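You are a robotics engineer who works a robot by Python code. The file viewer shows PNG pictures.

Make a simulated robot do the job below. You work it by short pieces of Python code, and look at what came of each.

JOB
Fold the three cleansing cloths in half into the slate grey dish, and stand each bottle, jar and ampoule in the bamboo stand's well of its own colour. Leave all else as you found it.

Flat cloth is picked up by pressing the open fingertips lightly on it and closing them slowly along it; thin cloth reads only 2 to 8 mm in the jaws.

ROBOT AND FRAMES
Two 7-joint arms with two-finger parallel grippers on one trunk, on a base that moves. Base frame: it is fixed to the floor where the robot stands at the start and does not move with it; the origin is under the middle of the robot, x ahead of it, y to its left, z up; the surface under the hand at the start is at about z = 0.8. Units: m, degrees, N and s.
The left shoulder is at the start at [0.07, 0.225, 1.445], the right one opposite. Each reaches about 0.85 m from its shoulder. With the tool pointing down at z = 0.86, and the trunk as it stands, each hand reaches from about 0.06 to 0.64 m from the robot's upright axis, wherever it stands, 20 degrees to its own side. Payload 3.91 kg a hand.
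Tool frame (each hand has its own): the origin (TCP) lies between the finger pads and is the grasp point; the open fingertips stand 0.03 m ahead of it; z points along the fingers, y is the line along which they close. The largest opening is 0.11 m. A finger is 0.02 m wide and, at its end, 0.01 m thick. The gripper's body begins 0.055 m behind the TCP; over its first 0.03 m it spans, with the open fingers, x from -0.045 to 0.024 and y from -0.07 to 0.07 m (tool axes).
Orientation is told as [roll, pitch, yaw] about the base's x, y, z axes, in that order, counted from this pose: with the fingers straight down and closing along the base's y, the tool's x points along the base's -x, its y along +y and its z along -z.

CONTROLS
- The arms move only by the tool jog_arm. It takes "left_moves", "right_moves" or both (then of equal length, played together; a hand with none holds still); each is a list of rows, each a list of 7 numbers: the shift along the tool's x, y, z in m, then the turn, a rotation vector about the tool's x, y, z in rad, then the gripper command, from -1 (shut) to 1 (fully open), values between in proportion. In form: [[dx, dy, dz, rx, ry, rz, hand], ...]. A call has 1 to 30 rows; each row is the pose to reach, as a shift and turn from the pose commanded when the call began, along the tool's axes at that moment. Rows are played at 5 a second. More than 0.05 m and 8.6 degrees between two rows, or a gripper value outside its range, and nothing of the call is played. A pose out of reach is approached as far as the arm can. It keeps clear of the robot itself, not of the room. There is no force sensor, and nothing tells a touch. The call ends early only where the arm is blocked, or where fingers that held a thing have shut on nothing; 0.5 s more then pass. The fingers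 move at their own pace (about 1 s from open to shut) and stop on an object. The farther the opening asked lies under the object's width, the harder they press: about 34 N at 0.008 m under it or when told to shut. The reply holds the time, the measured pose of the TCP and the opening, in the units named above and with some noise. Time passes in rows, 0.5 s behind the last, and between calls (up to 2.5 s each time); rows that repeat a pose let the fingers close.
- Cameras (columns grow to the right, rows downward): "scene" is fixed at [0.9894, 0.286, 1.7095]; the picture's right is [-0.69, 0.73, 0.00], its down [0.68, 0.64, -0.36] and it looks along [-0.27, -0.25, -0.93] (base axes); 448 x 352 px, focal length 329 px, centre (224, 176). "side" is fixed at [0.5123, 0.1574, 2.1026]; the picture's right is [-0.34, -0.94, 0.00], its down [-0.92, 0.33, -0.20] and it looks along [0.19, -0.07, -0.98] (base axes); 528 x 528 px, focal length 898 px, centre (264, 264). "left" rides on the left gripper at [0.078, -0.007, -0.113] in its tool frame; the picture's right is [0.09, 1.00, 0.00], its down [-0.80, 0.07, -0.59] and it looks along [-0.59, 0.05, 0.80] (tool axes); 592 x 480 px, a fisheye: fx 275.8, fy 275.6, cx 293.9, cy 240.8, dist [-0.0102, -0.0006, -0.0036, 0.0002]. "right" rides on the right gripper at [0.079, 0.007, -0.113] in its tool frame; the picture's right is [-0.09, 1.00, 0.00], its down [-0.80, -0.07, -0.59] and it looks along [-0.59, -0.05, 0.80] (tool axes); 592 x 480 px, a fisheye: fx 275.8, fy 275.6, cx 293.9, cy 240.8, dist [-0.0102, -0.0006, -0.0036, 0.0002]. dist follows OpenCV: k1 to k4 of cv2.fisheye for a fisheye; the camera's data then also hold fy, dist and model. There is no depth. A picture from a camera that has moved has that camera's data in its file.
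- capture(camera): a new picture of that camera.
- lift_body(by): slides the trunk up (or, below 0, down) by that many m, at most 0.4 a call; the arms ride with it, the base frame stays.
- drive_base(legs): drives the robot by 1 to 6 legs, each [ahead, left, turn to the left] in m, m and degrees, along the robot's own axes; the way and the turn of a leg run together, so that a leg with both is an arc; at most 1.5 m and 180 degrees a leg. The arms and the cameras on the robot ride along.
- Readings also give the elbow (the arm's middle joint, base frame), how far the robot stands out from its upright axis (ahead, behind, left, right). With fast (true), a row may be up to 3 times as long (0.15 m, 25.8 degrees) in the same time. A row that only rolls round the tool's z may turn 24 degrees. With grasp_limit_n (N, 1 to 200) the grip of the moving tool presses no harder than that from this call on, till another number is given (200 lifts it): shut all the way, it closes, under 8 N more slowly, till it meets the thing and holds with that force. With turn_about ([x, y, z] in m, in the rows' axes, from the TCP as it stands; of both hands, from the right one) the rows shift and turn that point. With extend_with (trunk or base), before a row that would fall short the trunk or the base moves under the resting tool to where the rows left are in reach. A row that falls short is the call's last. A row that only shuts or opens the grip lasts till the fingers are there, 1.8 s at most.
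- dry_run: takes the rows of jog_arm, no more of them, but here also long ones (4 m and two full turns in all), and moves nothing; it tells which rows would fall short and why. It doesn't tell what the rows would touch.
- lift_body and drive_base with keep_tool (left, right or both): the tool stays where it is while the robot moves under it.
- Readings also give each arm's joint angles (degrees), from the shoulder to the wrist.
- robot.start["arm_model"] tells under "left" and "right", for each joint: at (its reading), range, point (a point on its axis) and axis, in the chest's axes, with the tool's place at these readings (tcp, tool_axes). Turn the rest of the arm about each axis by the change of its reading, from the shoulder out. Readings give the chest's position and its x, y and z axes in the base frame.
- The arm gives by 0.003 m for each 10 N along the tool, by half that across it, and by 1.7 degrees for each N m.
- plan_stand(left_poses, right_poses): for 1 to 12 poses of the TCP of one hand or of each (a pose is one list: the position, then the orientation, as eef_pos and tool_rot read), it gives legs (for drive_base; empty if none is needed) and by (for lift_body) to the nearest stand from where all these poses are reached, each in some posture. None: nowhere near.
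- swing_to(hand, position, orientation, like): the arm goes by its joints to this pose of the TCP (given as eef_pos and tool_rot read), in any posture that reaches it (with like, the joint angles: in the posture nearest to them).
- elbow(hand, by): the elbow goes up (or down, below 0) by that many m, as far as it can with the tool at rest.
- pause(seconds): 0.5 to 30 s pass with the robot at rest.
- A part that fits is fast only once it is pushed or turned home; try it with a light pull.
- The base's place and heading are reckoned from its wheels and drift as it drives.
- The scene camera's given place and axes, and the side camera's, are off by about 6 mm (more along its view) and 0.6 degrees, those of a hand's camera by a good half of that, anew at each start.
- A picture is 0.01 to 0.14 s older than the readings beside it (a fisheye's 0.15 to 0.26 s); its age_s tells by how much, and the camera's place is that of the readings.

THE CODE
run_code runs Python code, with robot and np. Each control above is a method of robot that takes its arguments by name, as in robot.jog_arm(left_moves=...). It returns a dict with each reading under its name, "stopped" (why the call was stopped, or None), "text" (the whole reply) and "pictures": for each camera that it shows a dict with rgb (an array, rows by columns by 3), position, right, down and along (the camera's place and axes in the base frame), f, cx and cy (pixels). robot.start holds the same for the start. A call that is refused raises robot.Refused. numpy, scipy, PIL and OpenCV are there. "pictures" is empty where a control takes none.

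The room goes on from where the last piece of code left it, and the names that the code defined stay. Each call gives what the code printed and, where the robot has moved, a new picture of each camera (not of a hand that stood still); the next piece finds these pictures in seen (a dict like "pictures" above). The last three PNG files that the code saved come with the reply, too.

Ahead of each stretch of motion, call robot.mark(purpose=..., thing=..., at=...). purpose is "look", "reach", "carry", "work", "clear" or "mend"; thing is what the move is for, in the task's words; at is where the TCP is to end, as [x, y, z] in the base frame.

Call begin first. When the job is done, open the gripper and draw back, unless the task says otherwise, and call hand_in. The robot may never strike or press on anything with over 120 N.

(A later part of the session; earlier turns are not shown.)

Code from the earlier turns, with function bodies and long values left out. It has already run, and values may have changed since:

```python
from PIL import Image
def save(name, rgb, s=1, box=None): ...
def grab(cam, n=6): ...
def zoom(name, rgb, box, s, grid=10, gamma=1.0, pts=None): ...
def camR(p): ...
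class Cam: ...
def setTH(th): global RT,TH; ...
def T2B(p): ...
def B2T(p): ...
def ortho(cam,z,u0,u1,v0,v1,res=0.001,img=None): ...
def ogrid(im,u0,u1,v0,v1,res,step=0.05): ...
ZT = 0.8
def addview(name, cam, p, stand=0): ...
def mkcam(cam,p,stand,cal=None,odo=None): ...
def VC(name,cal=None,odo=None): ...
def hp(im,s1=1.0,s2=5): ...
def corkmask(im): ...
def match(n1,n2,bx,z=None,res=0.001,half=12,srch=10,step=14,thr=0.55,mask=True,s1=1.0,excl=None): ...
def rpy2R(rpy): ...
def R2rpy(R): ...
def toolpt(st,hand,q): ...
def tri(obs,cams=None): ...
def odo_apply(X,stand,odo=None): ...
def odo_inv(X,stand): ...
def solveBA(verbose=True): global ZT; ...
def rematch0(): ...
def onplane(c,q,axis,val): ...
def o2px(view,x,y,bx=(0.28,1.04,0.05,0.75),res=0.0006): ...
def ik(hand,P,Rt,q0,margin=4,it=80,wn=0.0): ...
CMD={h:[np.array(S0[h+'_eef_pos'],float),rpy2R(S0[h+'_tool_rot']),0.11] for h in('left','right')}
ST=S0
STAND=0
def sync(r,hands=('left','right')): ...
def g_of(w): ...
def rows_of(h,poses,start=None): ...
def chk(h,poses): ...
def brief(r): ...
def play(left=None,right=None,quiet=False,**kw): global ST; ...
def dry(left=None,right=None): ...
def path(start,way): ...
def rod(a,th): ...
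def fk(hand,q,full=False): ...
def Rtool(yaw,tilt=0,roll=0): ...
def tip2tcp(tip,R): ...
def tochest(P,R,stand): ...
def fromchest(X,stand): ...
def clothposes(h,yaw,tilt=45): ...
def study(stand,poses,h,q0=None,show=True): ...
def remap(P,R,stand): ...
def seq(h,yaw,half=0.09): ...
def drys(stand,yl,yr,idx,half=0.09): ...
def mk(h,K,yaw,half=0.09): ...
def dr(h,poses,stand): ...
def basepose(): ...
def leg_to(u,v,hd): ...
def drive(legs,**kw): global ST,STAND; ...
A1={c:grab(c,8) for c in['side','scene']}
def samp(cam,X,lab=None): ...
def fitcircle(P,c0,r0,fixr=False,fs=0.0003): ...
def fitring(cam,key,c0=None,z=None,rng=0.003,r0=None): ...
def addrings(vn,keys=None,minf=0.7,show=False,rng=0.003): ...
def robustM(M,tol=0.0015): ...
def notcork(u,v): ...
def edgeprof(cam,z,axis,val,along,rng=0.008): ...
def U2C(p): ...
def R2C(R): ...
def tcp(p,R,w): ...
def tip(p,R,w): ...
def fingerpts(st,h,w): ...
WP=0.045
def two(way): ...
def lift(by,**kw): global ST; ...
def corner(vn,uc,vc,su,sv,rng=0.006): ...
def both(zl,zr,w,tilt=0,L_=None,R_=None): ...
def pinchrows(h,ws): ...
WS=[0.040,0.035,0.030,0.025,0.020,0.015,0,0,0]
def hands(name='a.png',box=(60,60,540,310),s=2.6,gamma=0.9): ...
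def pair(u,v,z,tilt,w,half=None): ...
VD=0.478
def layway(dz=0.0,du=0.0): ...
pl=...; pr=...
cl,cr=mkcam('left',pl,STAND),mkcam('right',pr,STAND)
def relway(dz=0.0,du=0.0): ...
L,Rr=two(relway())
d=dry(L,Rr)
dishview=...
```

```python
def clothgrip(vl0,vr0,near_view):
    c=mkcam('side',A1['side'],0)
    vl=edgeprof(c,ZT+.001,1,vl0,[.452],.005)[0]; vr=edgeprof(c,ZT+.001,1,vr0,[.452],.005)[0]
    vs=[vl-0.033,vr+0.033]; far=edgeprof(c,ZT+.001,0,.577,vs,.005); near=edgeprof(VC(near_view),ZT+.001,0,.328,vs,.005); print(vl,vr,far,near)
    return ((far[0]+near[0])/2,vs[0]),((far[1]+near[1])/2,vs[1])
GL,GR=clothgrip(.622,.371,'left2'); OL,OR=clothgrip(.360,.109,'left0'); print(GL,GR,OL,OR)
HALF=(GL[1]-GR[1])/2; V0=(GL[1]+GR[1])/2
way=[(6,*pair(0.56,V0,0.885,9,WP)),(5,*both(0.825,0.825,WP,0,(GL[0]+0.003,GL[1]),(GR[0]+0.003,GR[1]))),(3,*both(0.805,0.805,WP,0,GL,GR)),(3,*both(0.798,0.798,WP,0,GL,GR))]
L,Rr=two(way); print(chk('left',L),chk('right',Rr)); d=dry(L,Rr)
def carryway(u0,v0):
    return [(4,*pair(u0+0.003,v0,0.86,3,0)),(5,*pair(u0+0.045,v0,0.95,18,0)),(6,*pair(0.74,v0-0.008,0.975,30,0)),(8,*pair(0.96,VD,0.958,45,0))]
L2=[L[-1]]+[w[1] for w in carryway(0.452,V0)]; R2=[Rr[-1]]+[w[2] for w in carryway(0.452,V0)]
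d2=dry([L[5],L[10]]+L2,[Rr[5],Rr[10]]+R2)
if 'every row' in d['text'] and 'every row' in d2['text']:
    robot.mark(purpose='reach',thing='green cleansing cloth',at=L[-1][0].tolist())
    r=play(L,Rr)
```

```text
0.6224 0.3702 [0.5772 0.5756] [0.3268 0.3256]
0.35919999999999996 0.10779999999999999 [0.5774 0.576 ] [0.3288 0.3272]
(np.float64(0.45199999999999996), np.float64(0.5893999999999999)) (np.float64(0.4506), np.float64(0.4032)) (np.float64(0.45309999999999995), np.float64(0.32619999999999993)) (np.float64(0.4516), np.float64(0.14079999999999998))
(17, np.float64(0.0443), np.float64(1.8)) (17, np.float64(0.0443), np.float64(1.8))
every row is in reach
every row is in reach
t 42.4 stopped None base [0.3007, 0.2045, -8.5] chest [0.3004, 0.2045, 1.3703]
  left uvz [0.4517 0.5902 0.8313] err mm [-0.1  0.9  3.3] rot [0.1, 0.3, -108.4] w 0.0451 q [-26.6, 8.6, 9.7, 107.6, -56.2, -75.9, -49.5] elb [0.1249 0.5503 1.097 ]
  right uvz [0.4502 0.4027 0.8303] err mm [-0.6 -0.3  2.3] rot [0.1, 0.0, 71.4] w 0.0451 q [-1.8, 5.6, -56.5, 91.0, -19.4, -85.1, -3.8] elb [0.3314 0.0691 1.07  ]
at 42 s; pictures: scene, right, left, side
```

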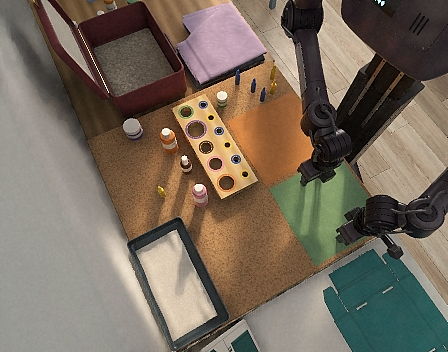

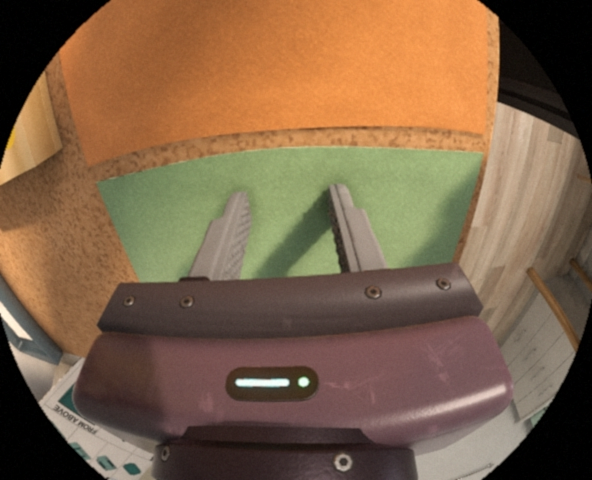

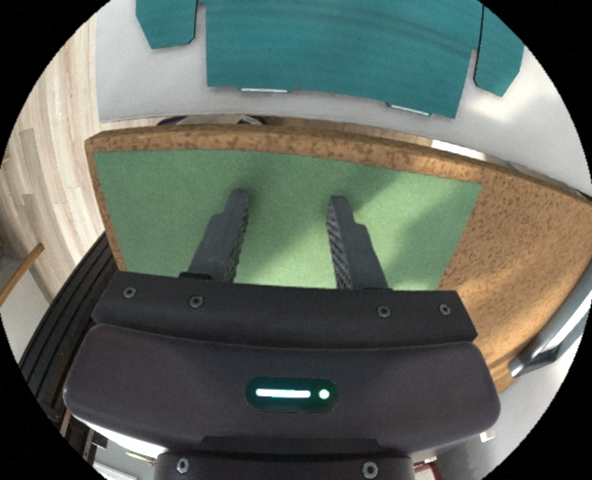

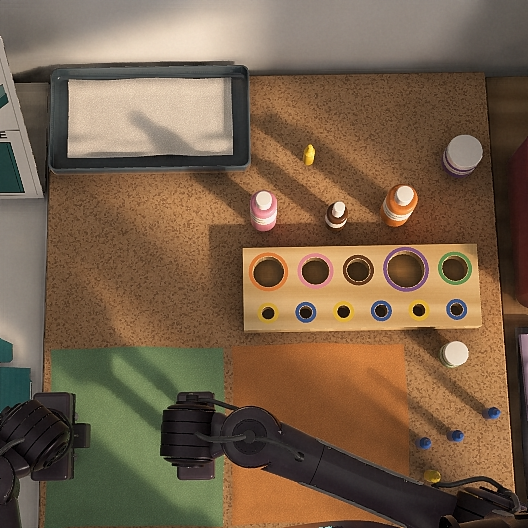

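```python
robot.mark(purpose='work',thing='green cleansing cloth',at=CMD['left'][0].tolist())
r=play(pinchrows('left',WS),pinchrows('right',WS)); pl,pr=hands()
for vn,p,v,u in[('l',mkcam('left',pl,STAND),GL[1],GL[0]),('r',mkcam('right',pr,STAND),GR[1],GR[0])]:
    print(vn,edgeprof(p,ZT+.001,0,u+.111,[v],.008)-u,u-edgeprof(p,ZT+.001,0,u-.111,[v],.008))
```

```text
t 45.0 stopped stopped in row 4 (left hand): the held thing left the tool; the commanded pose is now the measured one base [0.3007, 0.2045, -8.5] chest [0.3012, 0.2048, 1.3699]
  left uvz [0.4519 0.5904 0.8314] err mm [0.2 1.  3.4] rot [0.0, 0.0, -108.5] w 0.0244 q [-26.4, 7.8, 10.6, 107.6, -57.3, -76.3, -49.7] elb [0.1262 0.5465 1.095 ]
  right uvz [0.4508 0.4028 0.8304] err mm [ 0.  -0.4  2.4] rot [0.0, 0.0, 71.3] w 0.0239 q [-1.7, 5.7, -56.7, 91.2, -19.3, -85.1, -3.6] elb [0.3317 0.0681 1.07  ]
time_s: 45.0
left_eef_pos: [0.6146, 0.4154, 0.8314]
left_tool_rot: [0.0, 0.0, -108.5]
left_grip_width: 0.0244
left_joint angles: [-26.4, 7.8, 10.6, 107.6, -57.3, -76.3, -49.7]
left_elbow: [0.295, 0.477, 1.095]
right_eef_pos: [0.5539, 0.2379, 0.8304]
right_tool_rot: [0.0, 0.0, 71.3]
right_grip_width: 0.0239
right_joint angles: [-1.7, 5.7, -56.7, 91.2, -19.3, -85.1, -3.6]
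right_elbow: [0.336, -0.042, 1.07]
left joints allow a turn about the tool's z of: [180.0, -190.0]
right joints allow a turn about the tool's z of: [180.0, -290.0]
trunk travel left (down, up): [-0.865, 0.075]
robot x, y, heading: [0.3007, 0.2045, -8.5]
stands out: [0.34, 0.26, 0.37, 0.3]
chest position: [0.3012, 0.2048, 1.3699]
chest axes: [[0.9892, -0.1464, -0.0011], [0.1464, 0.9892, -0.0008], [0.0012, 0.0006, 1.0]]
stopped in row 4 (left hand): the held thing left the tool; the commanded pose is now the measured one
l [0.1178] [0.118]
r [0.1178] [0.113]
at 45 s; pictures: scene, right, left, side, a.png
```

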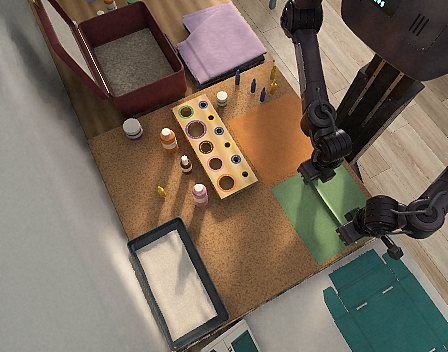

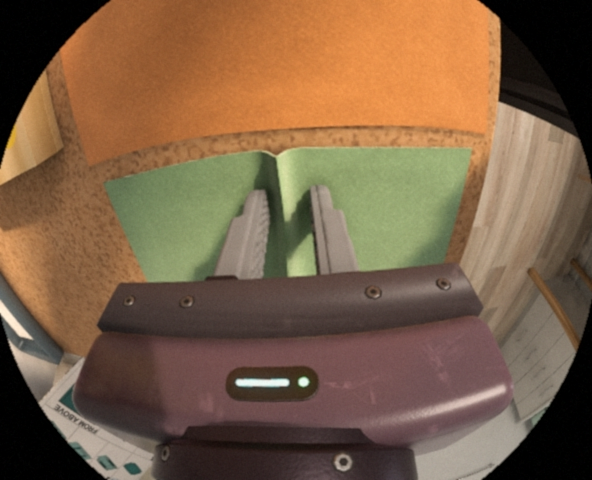

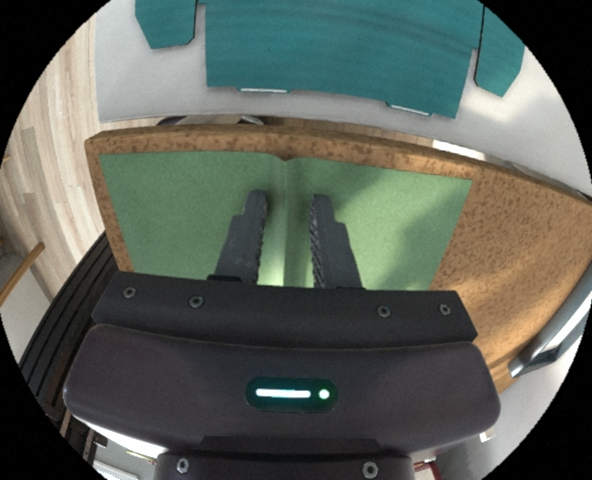

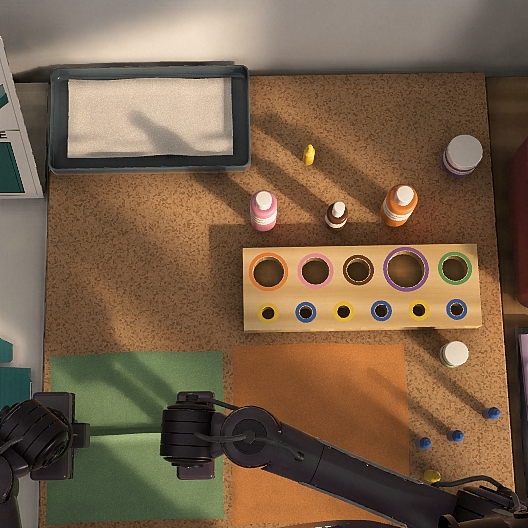

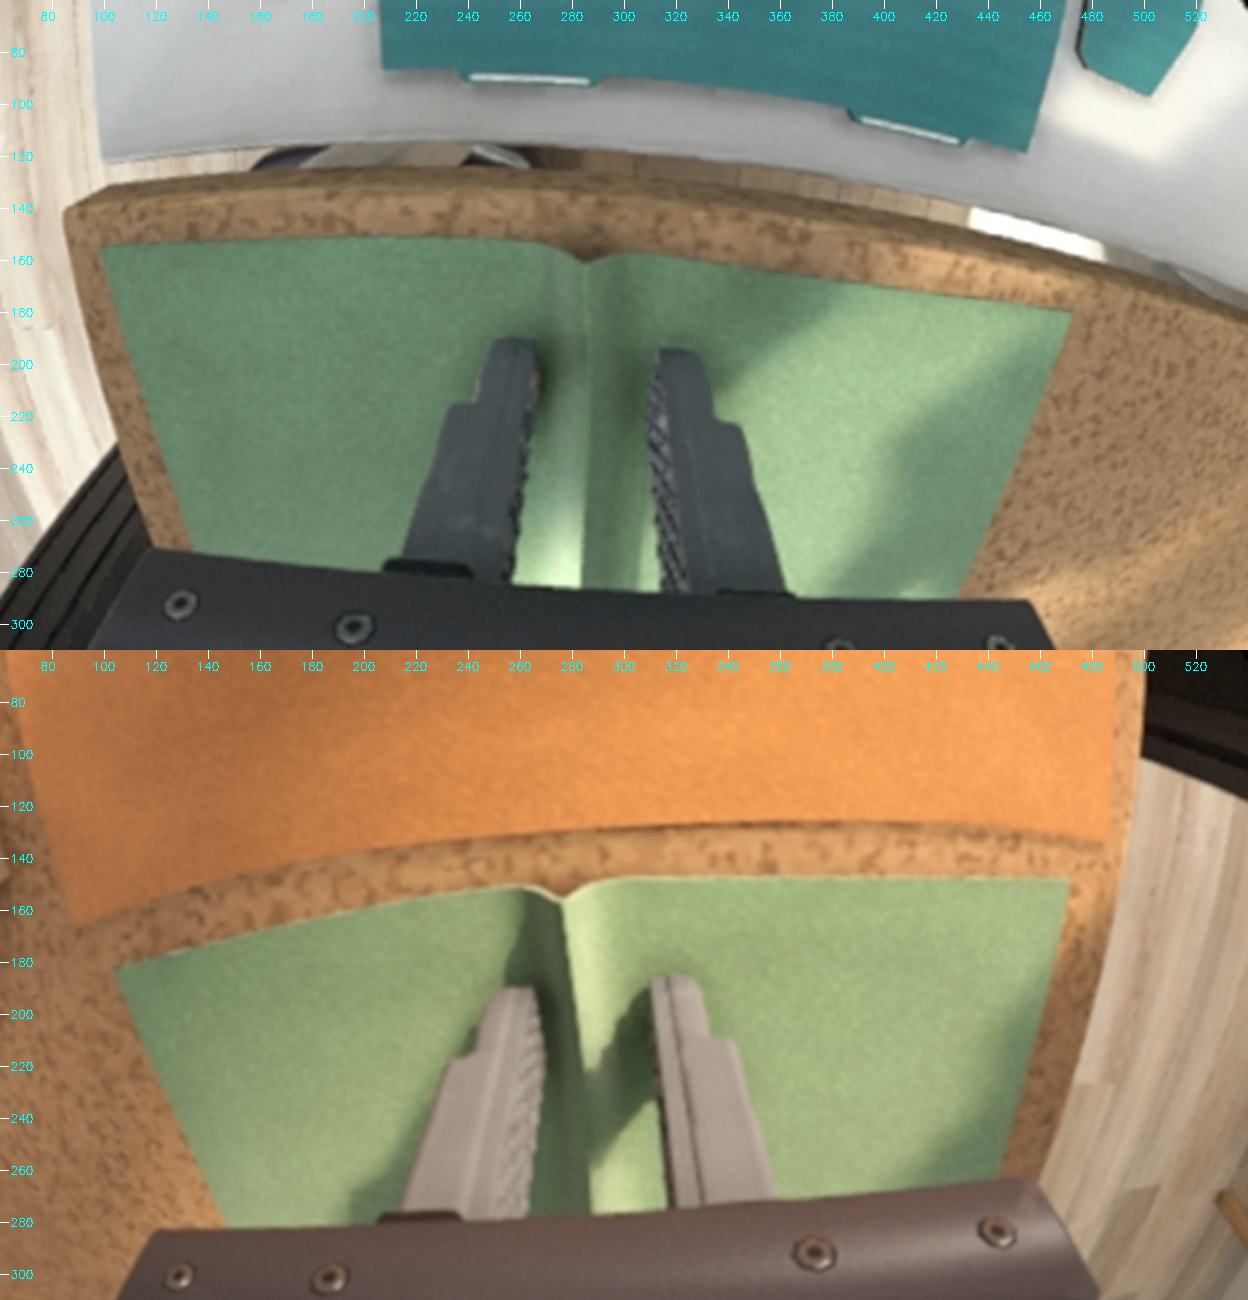

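```python
sync(ST)
for h in CMD: CMD[h][2]=0.024
def pr_(h): 
    P,R,_=CMD[h]; P=P+[0,0,-0.0028]; return [(P,R,w) for w in[0.024,0.020,0.015,0,0,0]]
robot.mark(purpose='work',thing='green cleansing cloth',at=CMD['left'][0].tolist())
r=play(pr_('left'),pr_('right')); pl,pr=hands()
for vn,p,v,u in[('l',mkcam('left',pl,STAND),GL[1],GL[0]),('r',mkcam('right',pr,STAND),GR[1],GR[0])]:
    print(vn,edgeprof(p,ZT+.001,0,u+.111,[v],.008)-u,u-edgeprof(p,ZT+.001,0,u-.111,[v],.008))
```

```text
t 46.9 stopped None base [0.3008, 0.2045, -8.5] chest [0.3007, 0.2043, 1.3701]
  left uvz [0.4522 0.5903 0.8312] err mm [ 0.2 -0.2  2.6] rot [0.1, 0.3, -108.5] w 0.0021 q [-26.4, 8.3, 10.0, 107.5, -56.6, -76.1, -49.5] elb [0.1265 0.5487 1.096 ]
  right uvz [0.452  0.4032 0.8303] err mm [1.3 0.  2.7] rot [-0.2, 0.1, 71.2] w 0.0021 q [-1.4, 5.6, -56.8, 90.9, -19.2, -85.2, -3.5] elb [0.3336 0.0688 1.07  ]
l [0.112] [0.11]
r [0.1132] [0.1062]
at 47 s; pictures: scene, right, left, side, a.png
```

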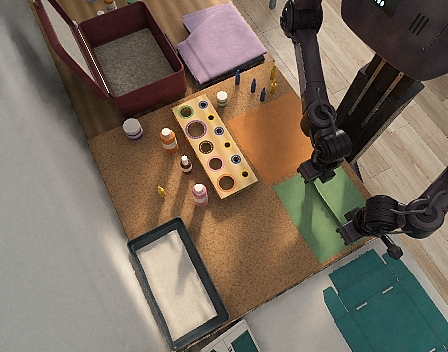

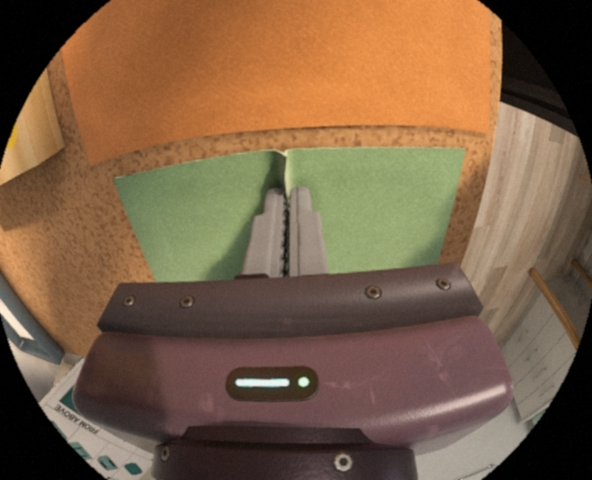

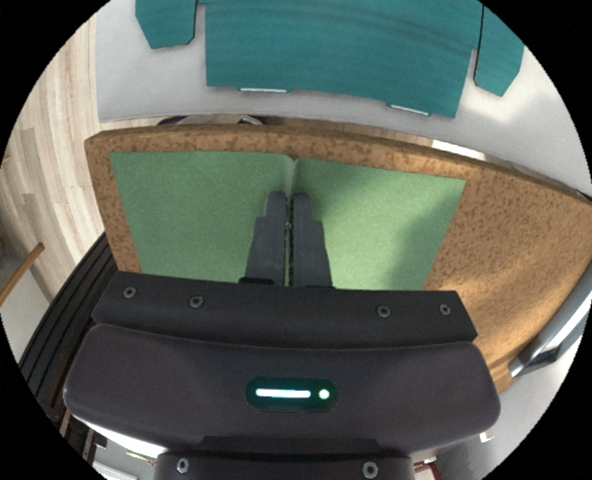

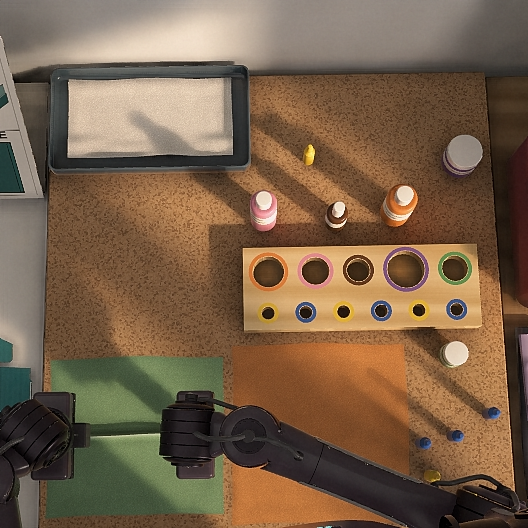

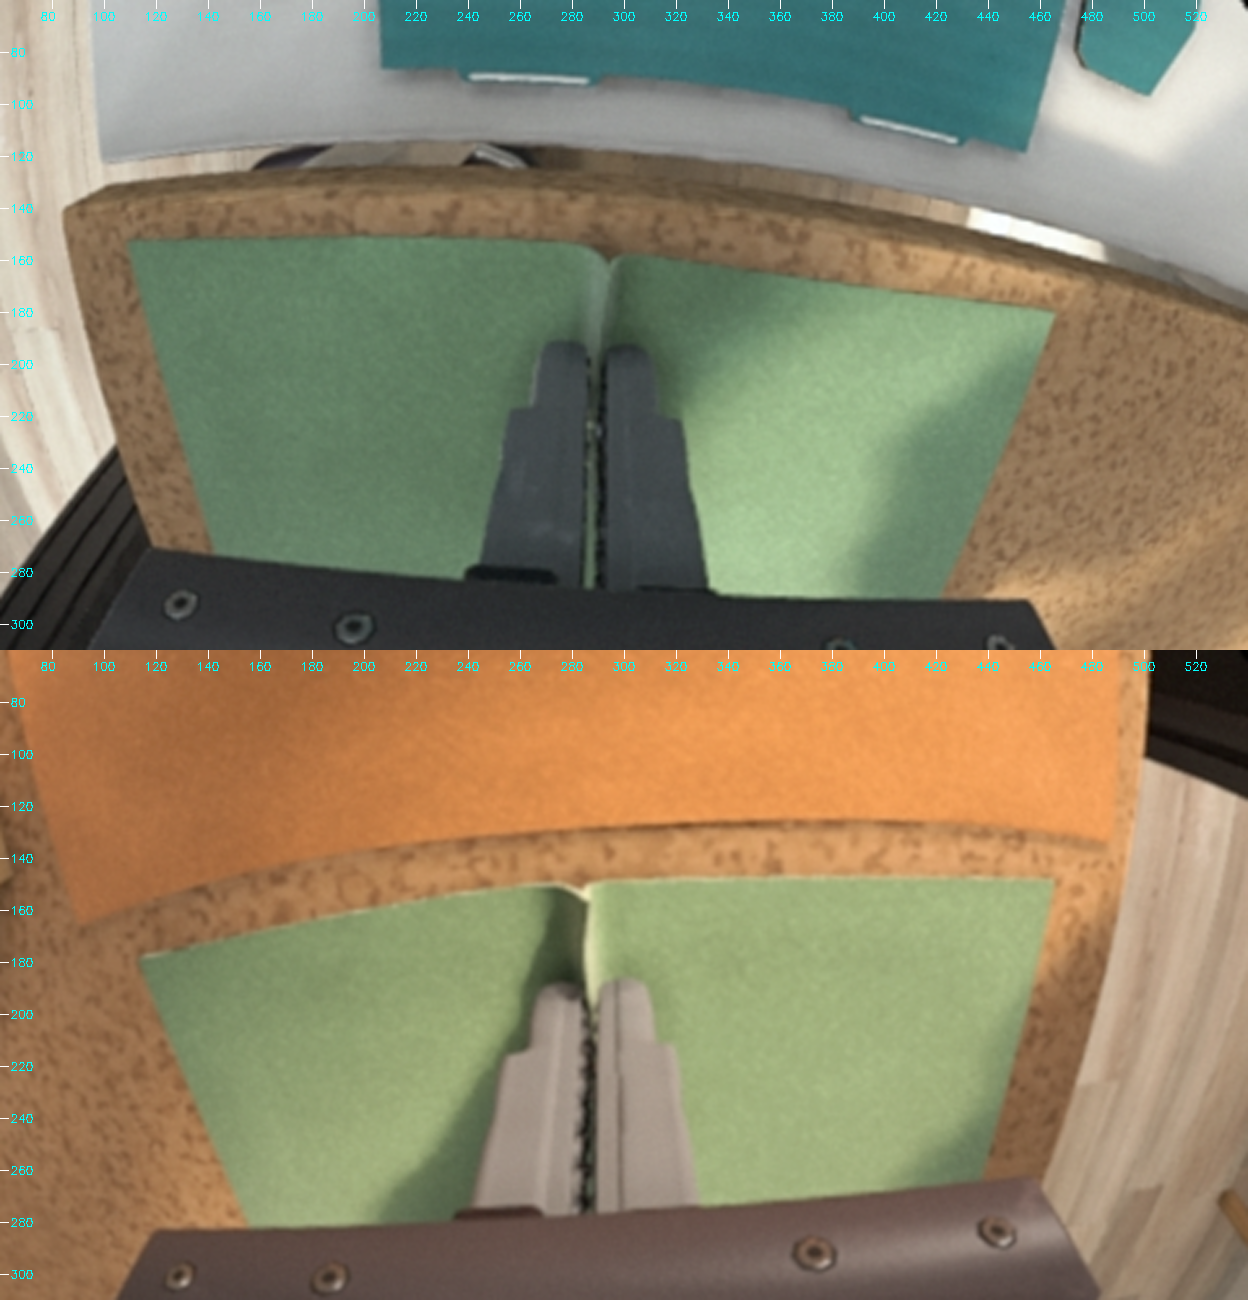

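```python
L,Rr=two(carryway(0.452,V0)); print(chk('left',L),chk('right',Rr)); d=dry(L,Rr)
if 'every row' in d['text']:
    robot.mark(purpose='carry',thing='green cleansing cloth',at=L[-1][0].tolist())
    r=play(L,Rr); pl,pr=hands(box=(0,0,592,330),s=2.1)
```

```text
(23, np.float64(0.0493), np.float64(3.0)) (23, np.float64(0.0493), np.float64(3.0))
every row is in reach
t 56.5 stopped None base [0.3007, 0.2045, -8.5] chest [0.3071, 0.2039, 1.3699]
  left uvz [0.9393 0.5717 0.9795] err mm [0.7 0.4 0.3] rot [45.0, 0.0, -108.7] w 0.0021 q [49.9, 19.1, -49.8, 51.8, -24.5, -31.9, -31.4] elb [0.4568 0.6459 1.194 ]
  right uvz [0.9384 0.3858 0.9792] err mm [-0.  1. -0.] rot [-45.2, -0.1, 71.4] w 0.0021 q [81.8, -4.8, -124.8, 43.4, -40.7, -23.9, 64.9] elb [0.6085 0.1736 1.316 ]
at 57 s; pictures: scene, right, left, side, a.png
```

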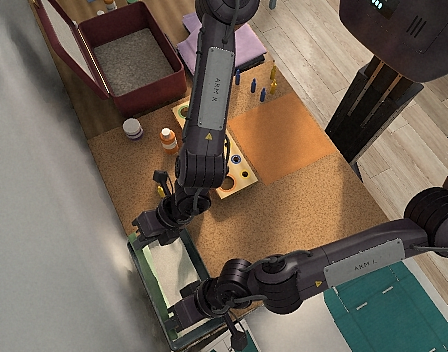

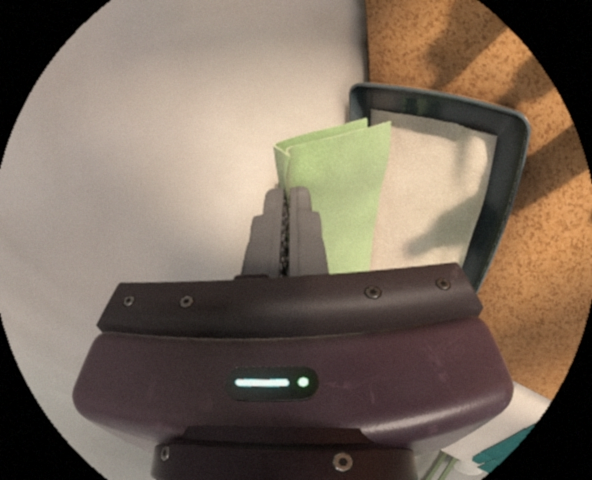

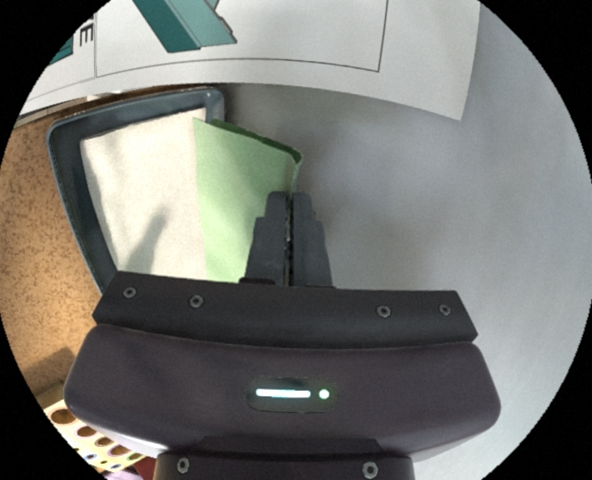

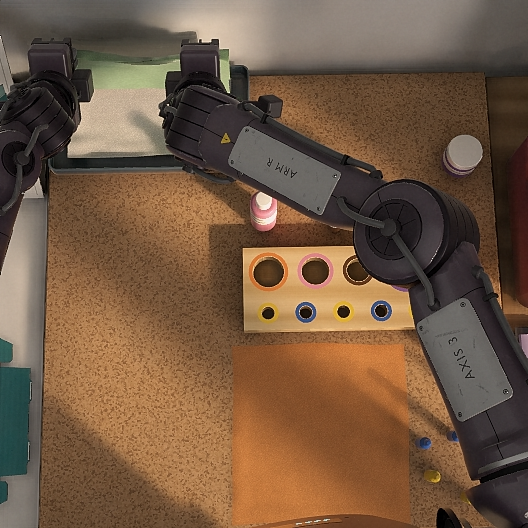

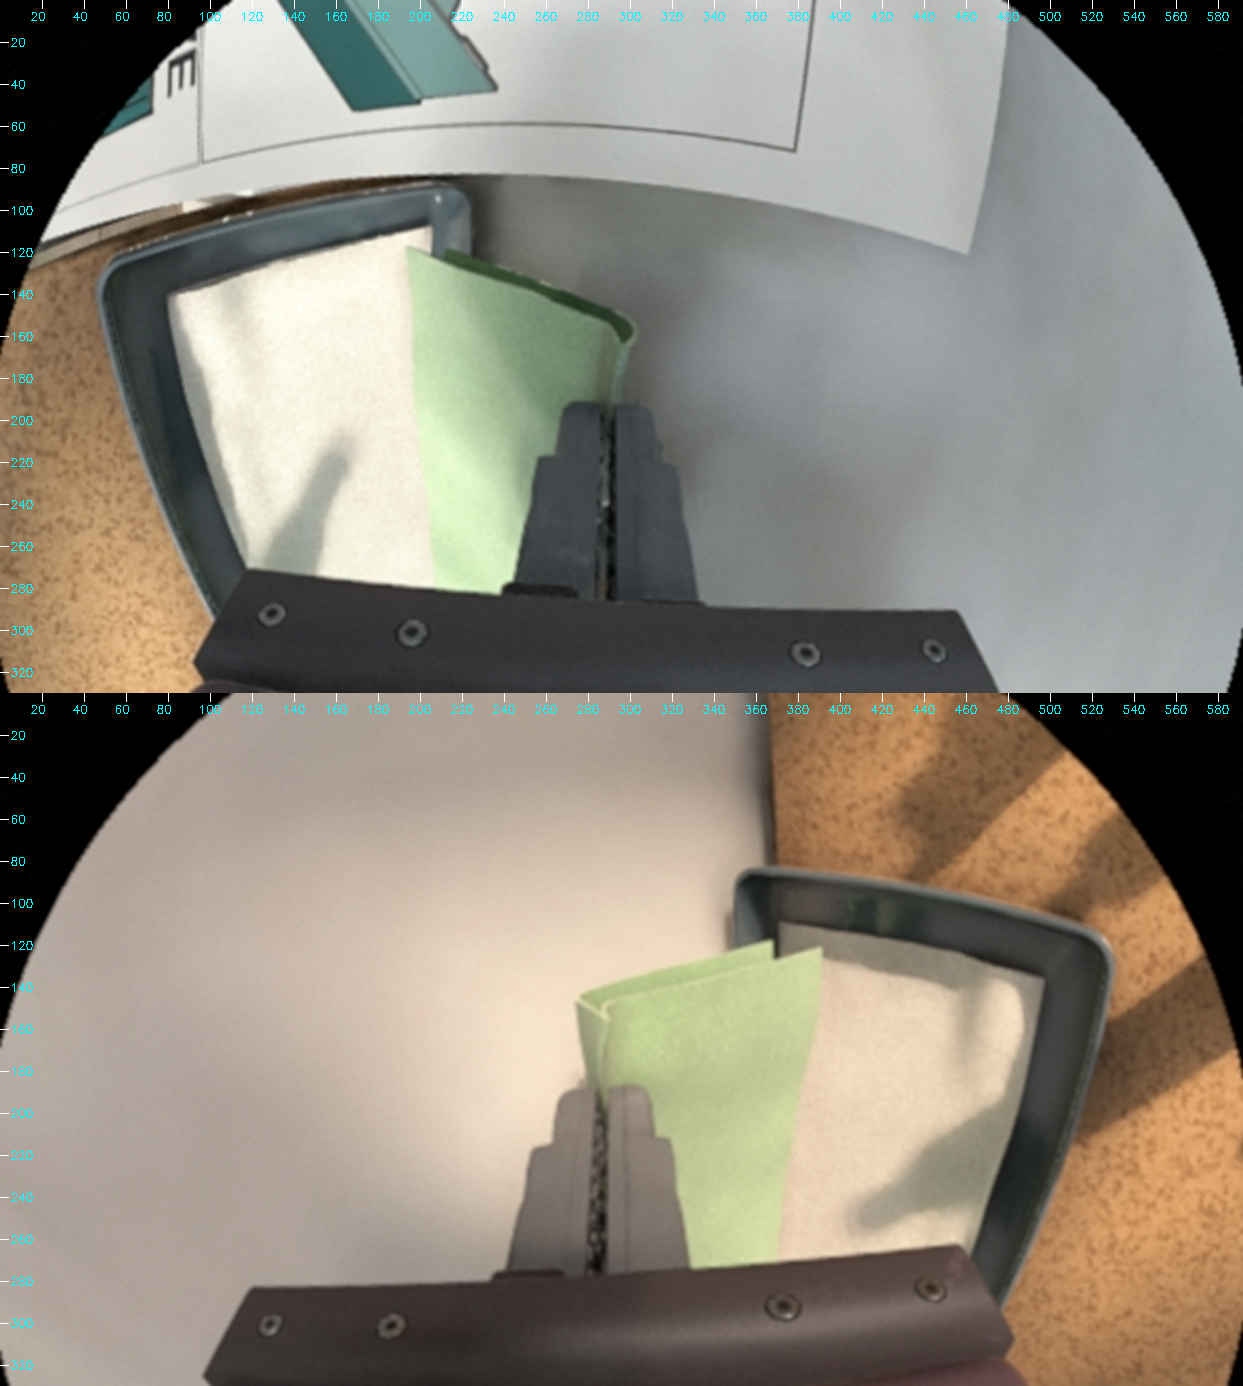

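```python
VD=0.479
def layway2(dz=0.0):
    return [(3,*pair(0.971,VD,0.942+dz,45,0)),(2,*pair(0.978,VD,0.925+dz,46,0)),(3,*pair(0.958,VD,0.914+dz,42,0)),(3,*pair(0.932,VD,0.893+dz,37,0)),
            (3,*pair(0.903,VD,0.863+dz,30,0)),(3,*pair(0.881,VD,0.837+dz,25,0)),(2,*pair(0.875,VD,0.828+dz,23.5,0))]
L,Rr=two(layway2()); print(chk('left',L),chk('right',Rr)); d=dry(L,Rr)
if 'every row' in d['text']:
    robot.mark(purpose='work',thing='green cleansing cloth',at=L[-1][0].tolist())
    r=play(L,Rr); pl,pr=hands(box=(120,80,480,300),s=3.2)
```

```text
(19, np.float64(0.0133), np.float64(2.33)) (19, np.float64(0.0133), np.float64(2.33))
every row is in reach
t 61.7 stopped None base [0.3007, 0.2045, -8.5] chest [0.3068, 0.2042, 1.3704]
  left uvz [0.8635 0.5724 0.8558] err mm [0.5 0.2 0.3] rot [23.7, 0.0, -108.5] w 0.0021 q [49.1, 11.9, -49.0, 33.3, -35.9, -33.5, -31.8] elb [0.4674 0.6115 1.186 ]
  right uvz [0.866  0.3881 0.8539] err mm [ 3.5  1.1 -1.6] rot [-23.6, 0.1, 71.4] w 0.0021 q [60.4, -16.9, -88.8, 5.9, -39.9, -22.7, 22.9] elb [0.5497 0.2286 1.232 ]
at 62 s; pictures: scene, right, left, side, a.png
```

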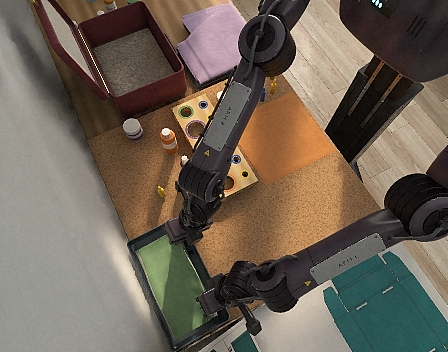

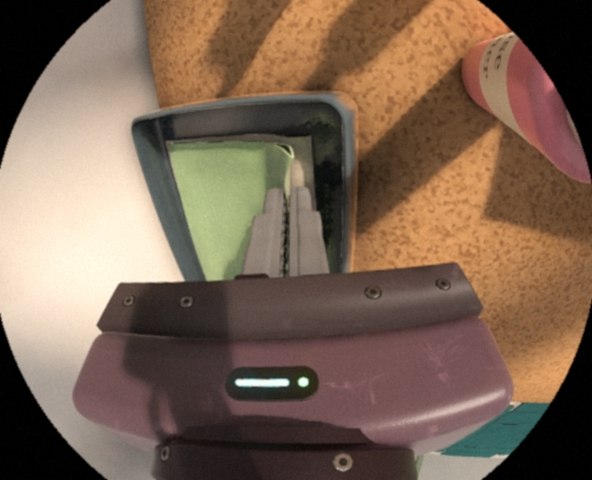

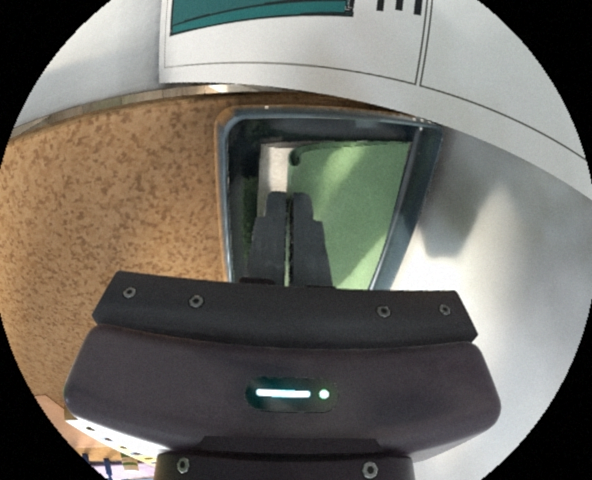

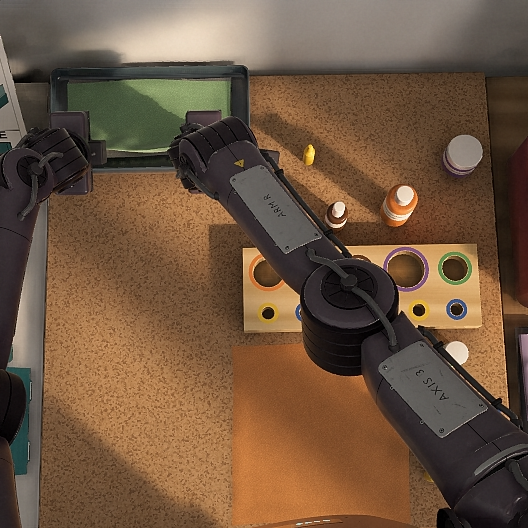

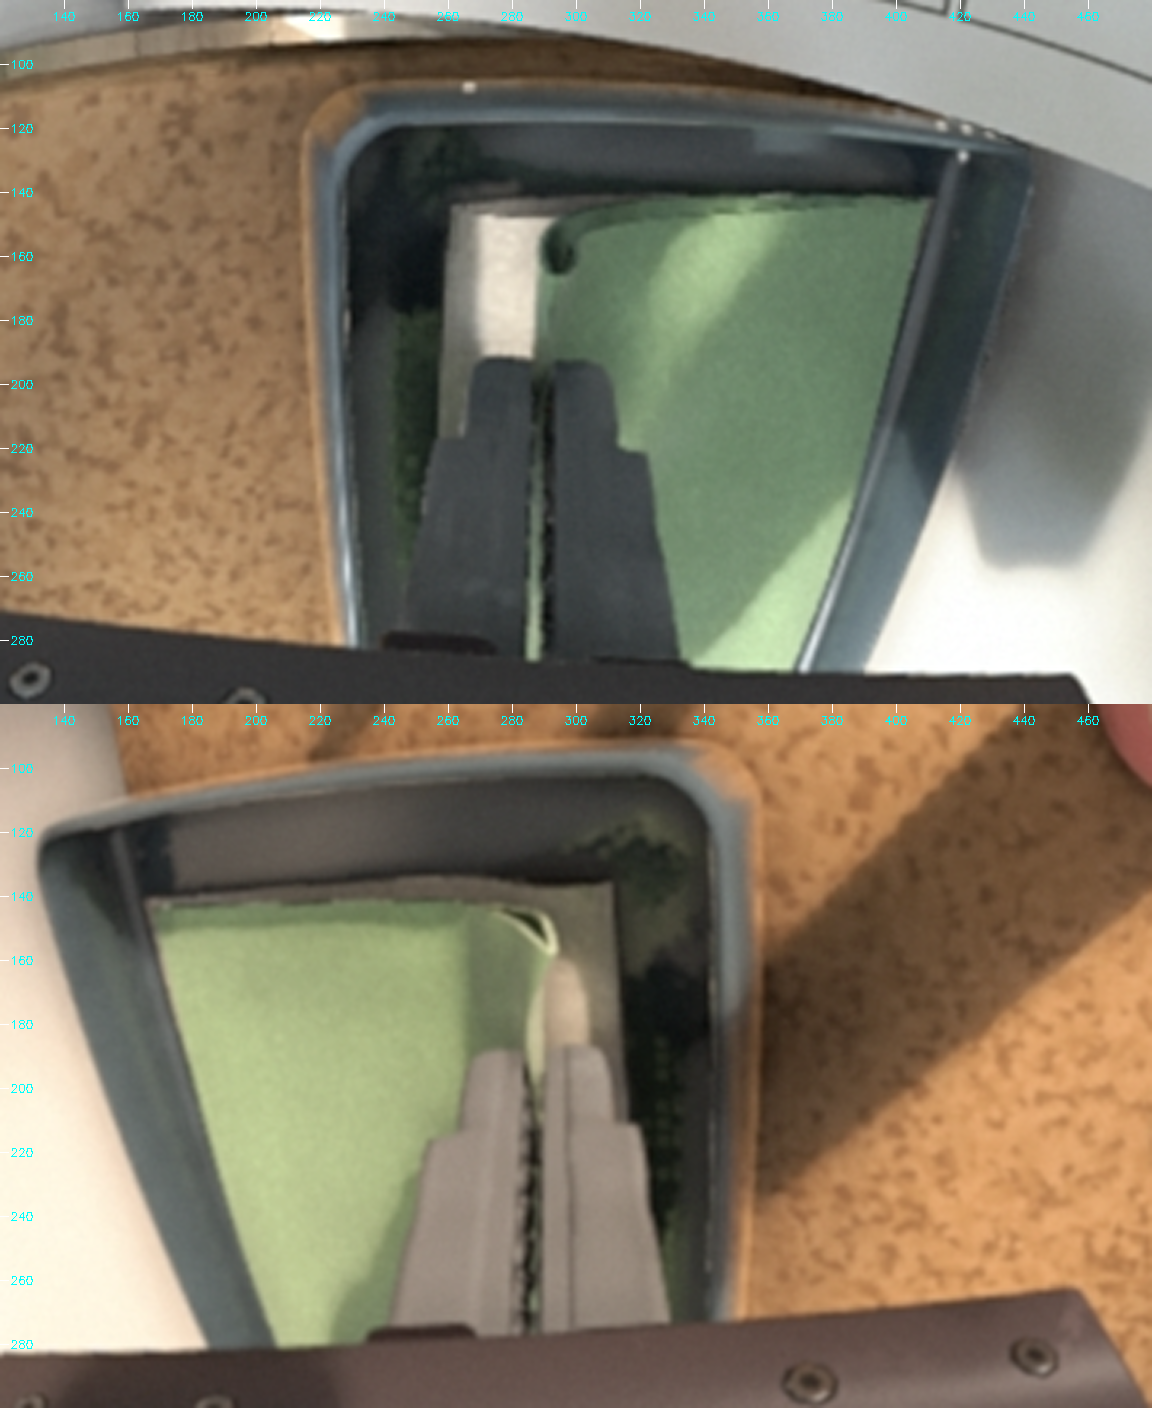

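```python
def relway2(dz=0.0,last=None):
    return [(1,*pair(0.875,VD,0.828+dz,23.5,0.018)),(3,*pair(0.874,VD,0.829+dz,23.5,0.018)),(3,*pair(0.858,VD,0.853+dz,23.5,0.022)),(3,*pair(0.832,VD,0.895,22,0.04))]+([(4,*pair(0.75,VD,0.915,16,WP))] if last is None else last)
L,Rr=two(relway2(last=[(5,*pair(0.70,VD-0.005,0.915,15,WP))])); print(chk('left',L),chk('right',Rr)); d=dry(L,Rr)
if 'every row' in d['text']:
    robot.mark(purpose='clear',thing='green cleansing cloth',at=L[-1][0].tolist())
    r=play(L,Rr); dishview()
```

```text
(15, np.float64(0.0355), np.float64(1.4)) (15, np.float64(0.0355), np.float64(1.4))
every row is in reach
t 66.6 stopped None base [0.3008, 0.2045, -8.5] chest [0.3057, 0.2043, 1.3704]
  left uvz [0.6923 0.5665 0.944 ] err mm [-0.2 -0.5  0. ] rot [15.3, 0.3, -108.3] w 0.0442 q [29.8, 33.6, -35.7, 90.1, -78.2, -51.7, 10.2] elb [0.3585 0.7023 1.156 ]
  right uvz [0.692  0.3814 0.9435] err mm [-0.1  0.6 -0.5] rot [-15.0, 0.1, 71.4] w 0.0442 q [60.6, 10.6, -82.9, 78.7, -79.7, -43.1, 72.0] elb [0.5906 0.0925 1.226 ]
at 67 s; pictures: scene, right, left, side, a.png
```

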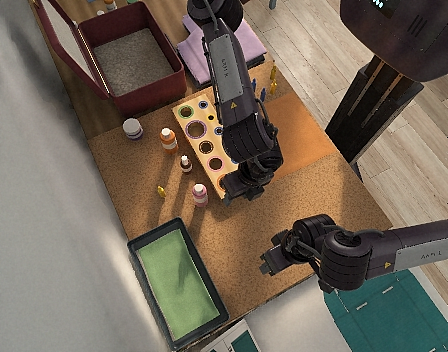

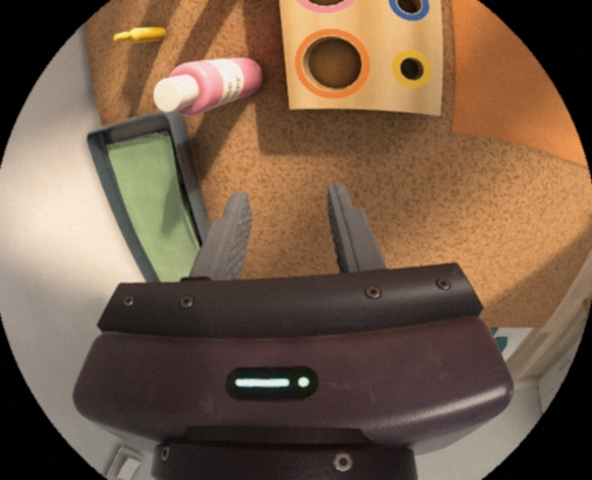

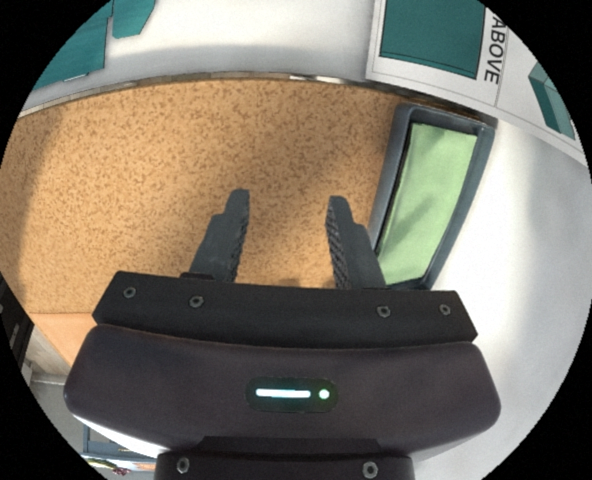

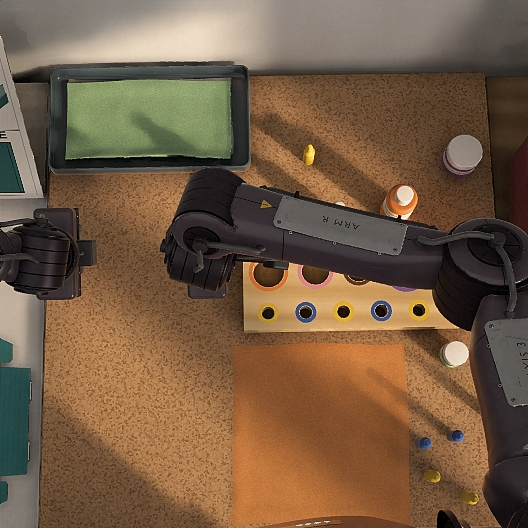

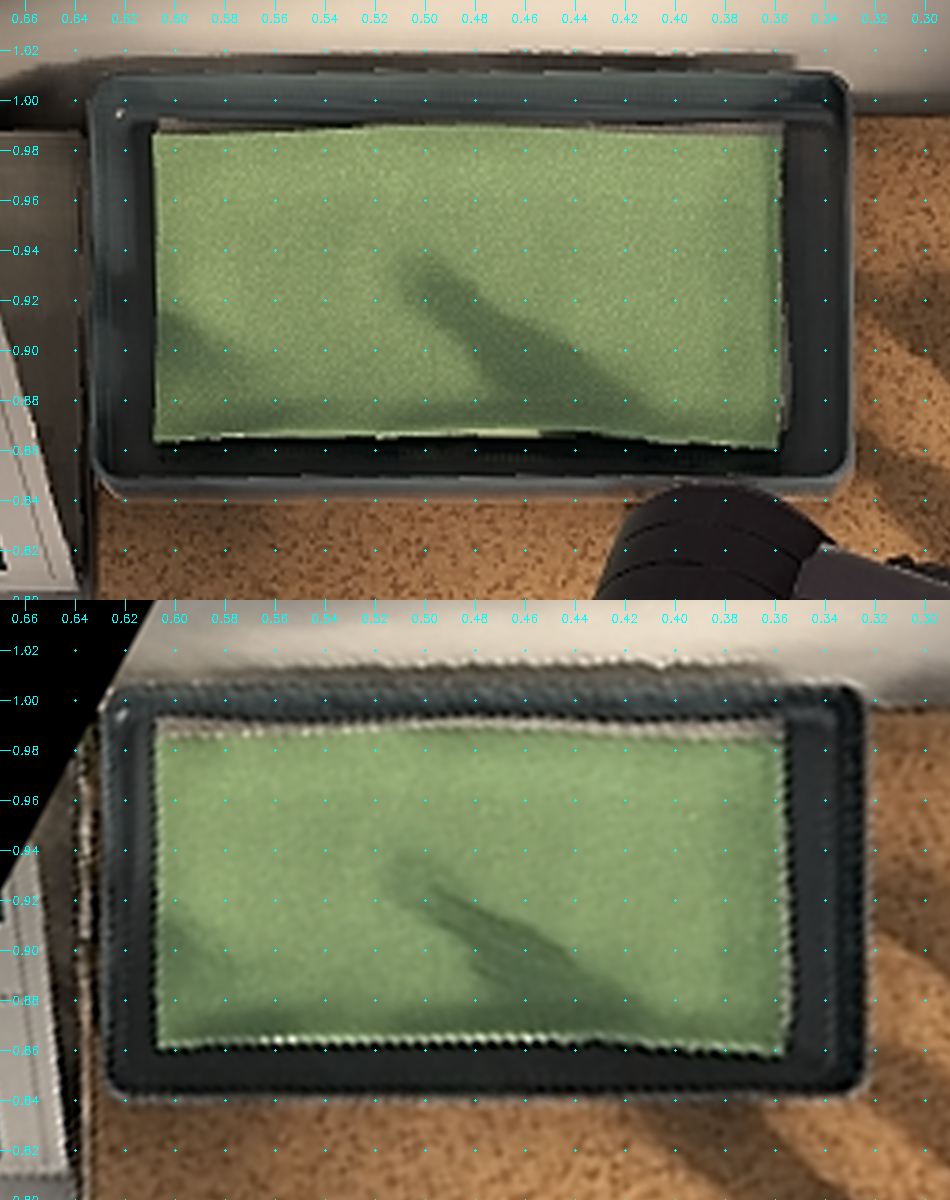

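```python
GL,GR=OL,OR; HALF=(GL[1]-GR[1])/2; V0=(GL[1]+GR[1])/2; print(HALF,V0)
way=[(7,*pair(0.53,0.33,0.905,7,WP)),(5,*pair(0.457,V0+0.008,0.85,1,WP)),(3,*both(0.81,0.81,WP,0,GL,GR)),(4,*both(0.798,0.798,WP,0,GL,GR))]
L,Rr=two(way); print(chk('left',L),chk('right',Rr)); d=dry(L,Rr)
def carryO():
    return [(4,*pair(0.454,V0+0.008,0.86,2,0)),(5,*pair(0.49,V0+0.06,0.95,12,0)),(7,*pair(0.68,VD-0.005,0.975,27,0)),(10,*pair(0.96,VD,0.962,45,0))]
Lc=path(L[-1],[(n,*l) for n,l,r in carryO()]); Rc=path(Rr[-1],[(n,*r) for n,l,r in carryO()])
d2=dry(L[2::4]+[L[-1]]+Lc[1::2],Rr[2::4]+[Rr[-1]]+Rc[1::2])
if 'every row' in d['text'] and 'every row' in d2['text']:
    robot.mark(purpose='reach',thing='orange cleansing cloth',at=L[-1][0].tolist())
    r=play(L,Rr)
```

```text
0.09269999999999998 0.23349999999999996
(19, np.float64(0.042), np.float64(1.2)) (19, np.float64(0.0419), np.float64(1.2))
every row is in reach
every row is in reach
t 70.8 stopped None base [0.3008, 0.2045, -8.5] chest [0.3024, 0.2026, 1.3709]
  left uvz [0.4543 0.3247 0.8313] err mm [ 0.6 -1.8  3.3] rot [0.1, 0.0, -108.5] w 0.0442 q [54.2, 10.6, -111.6, 95.6, -64.5, -37.9, 73.1] elb [0.4738 0.602  1.191 ]
  right uvz [0.4514 0.1399 0.8309] err mm [-0.4 -0.8  2.9] rot [-0.2, 0.0, 71.6] w 0.0442 q [57.5, 50.0, -123.8, 117.1, -39.6, -42.9, 63.3] elb [ 0.5309 -0.1051  1.251 ]
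at 71 s; pictures: scene, right, left, side
```

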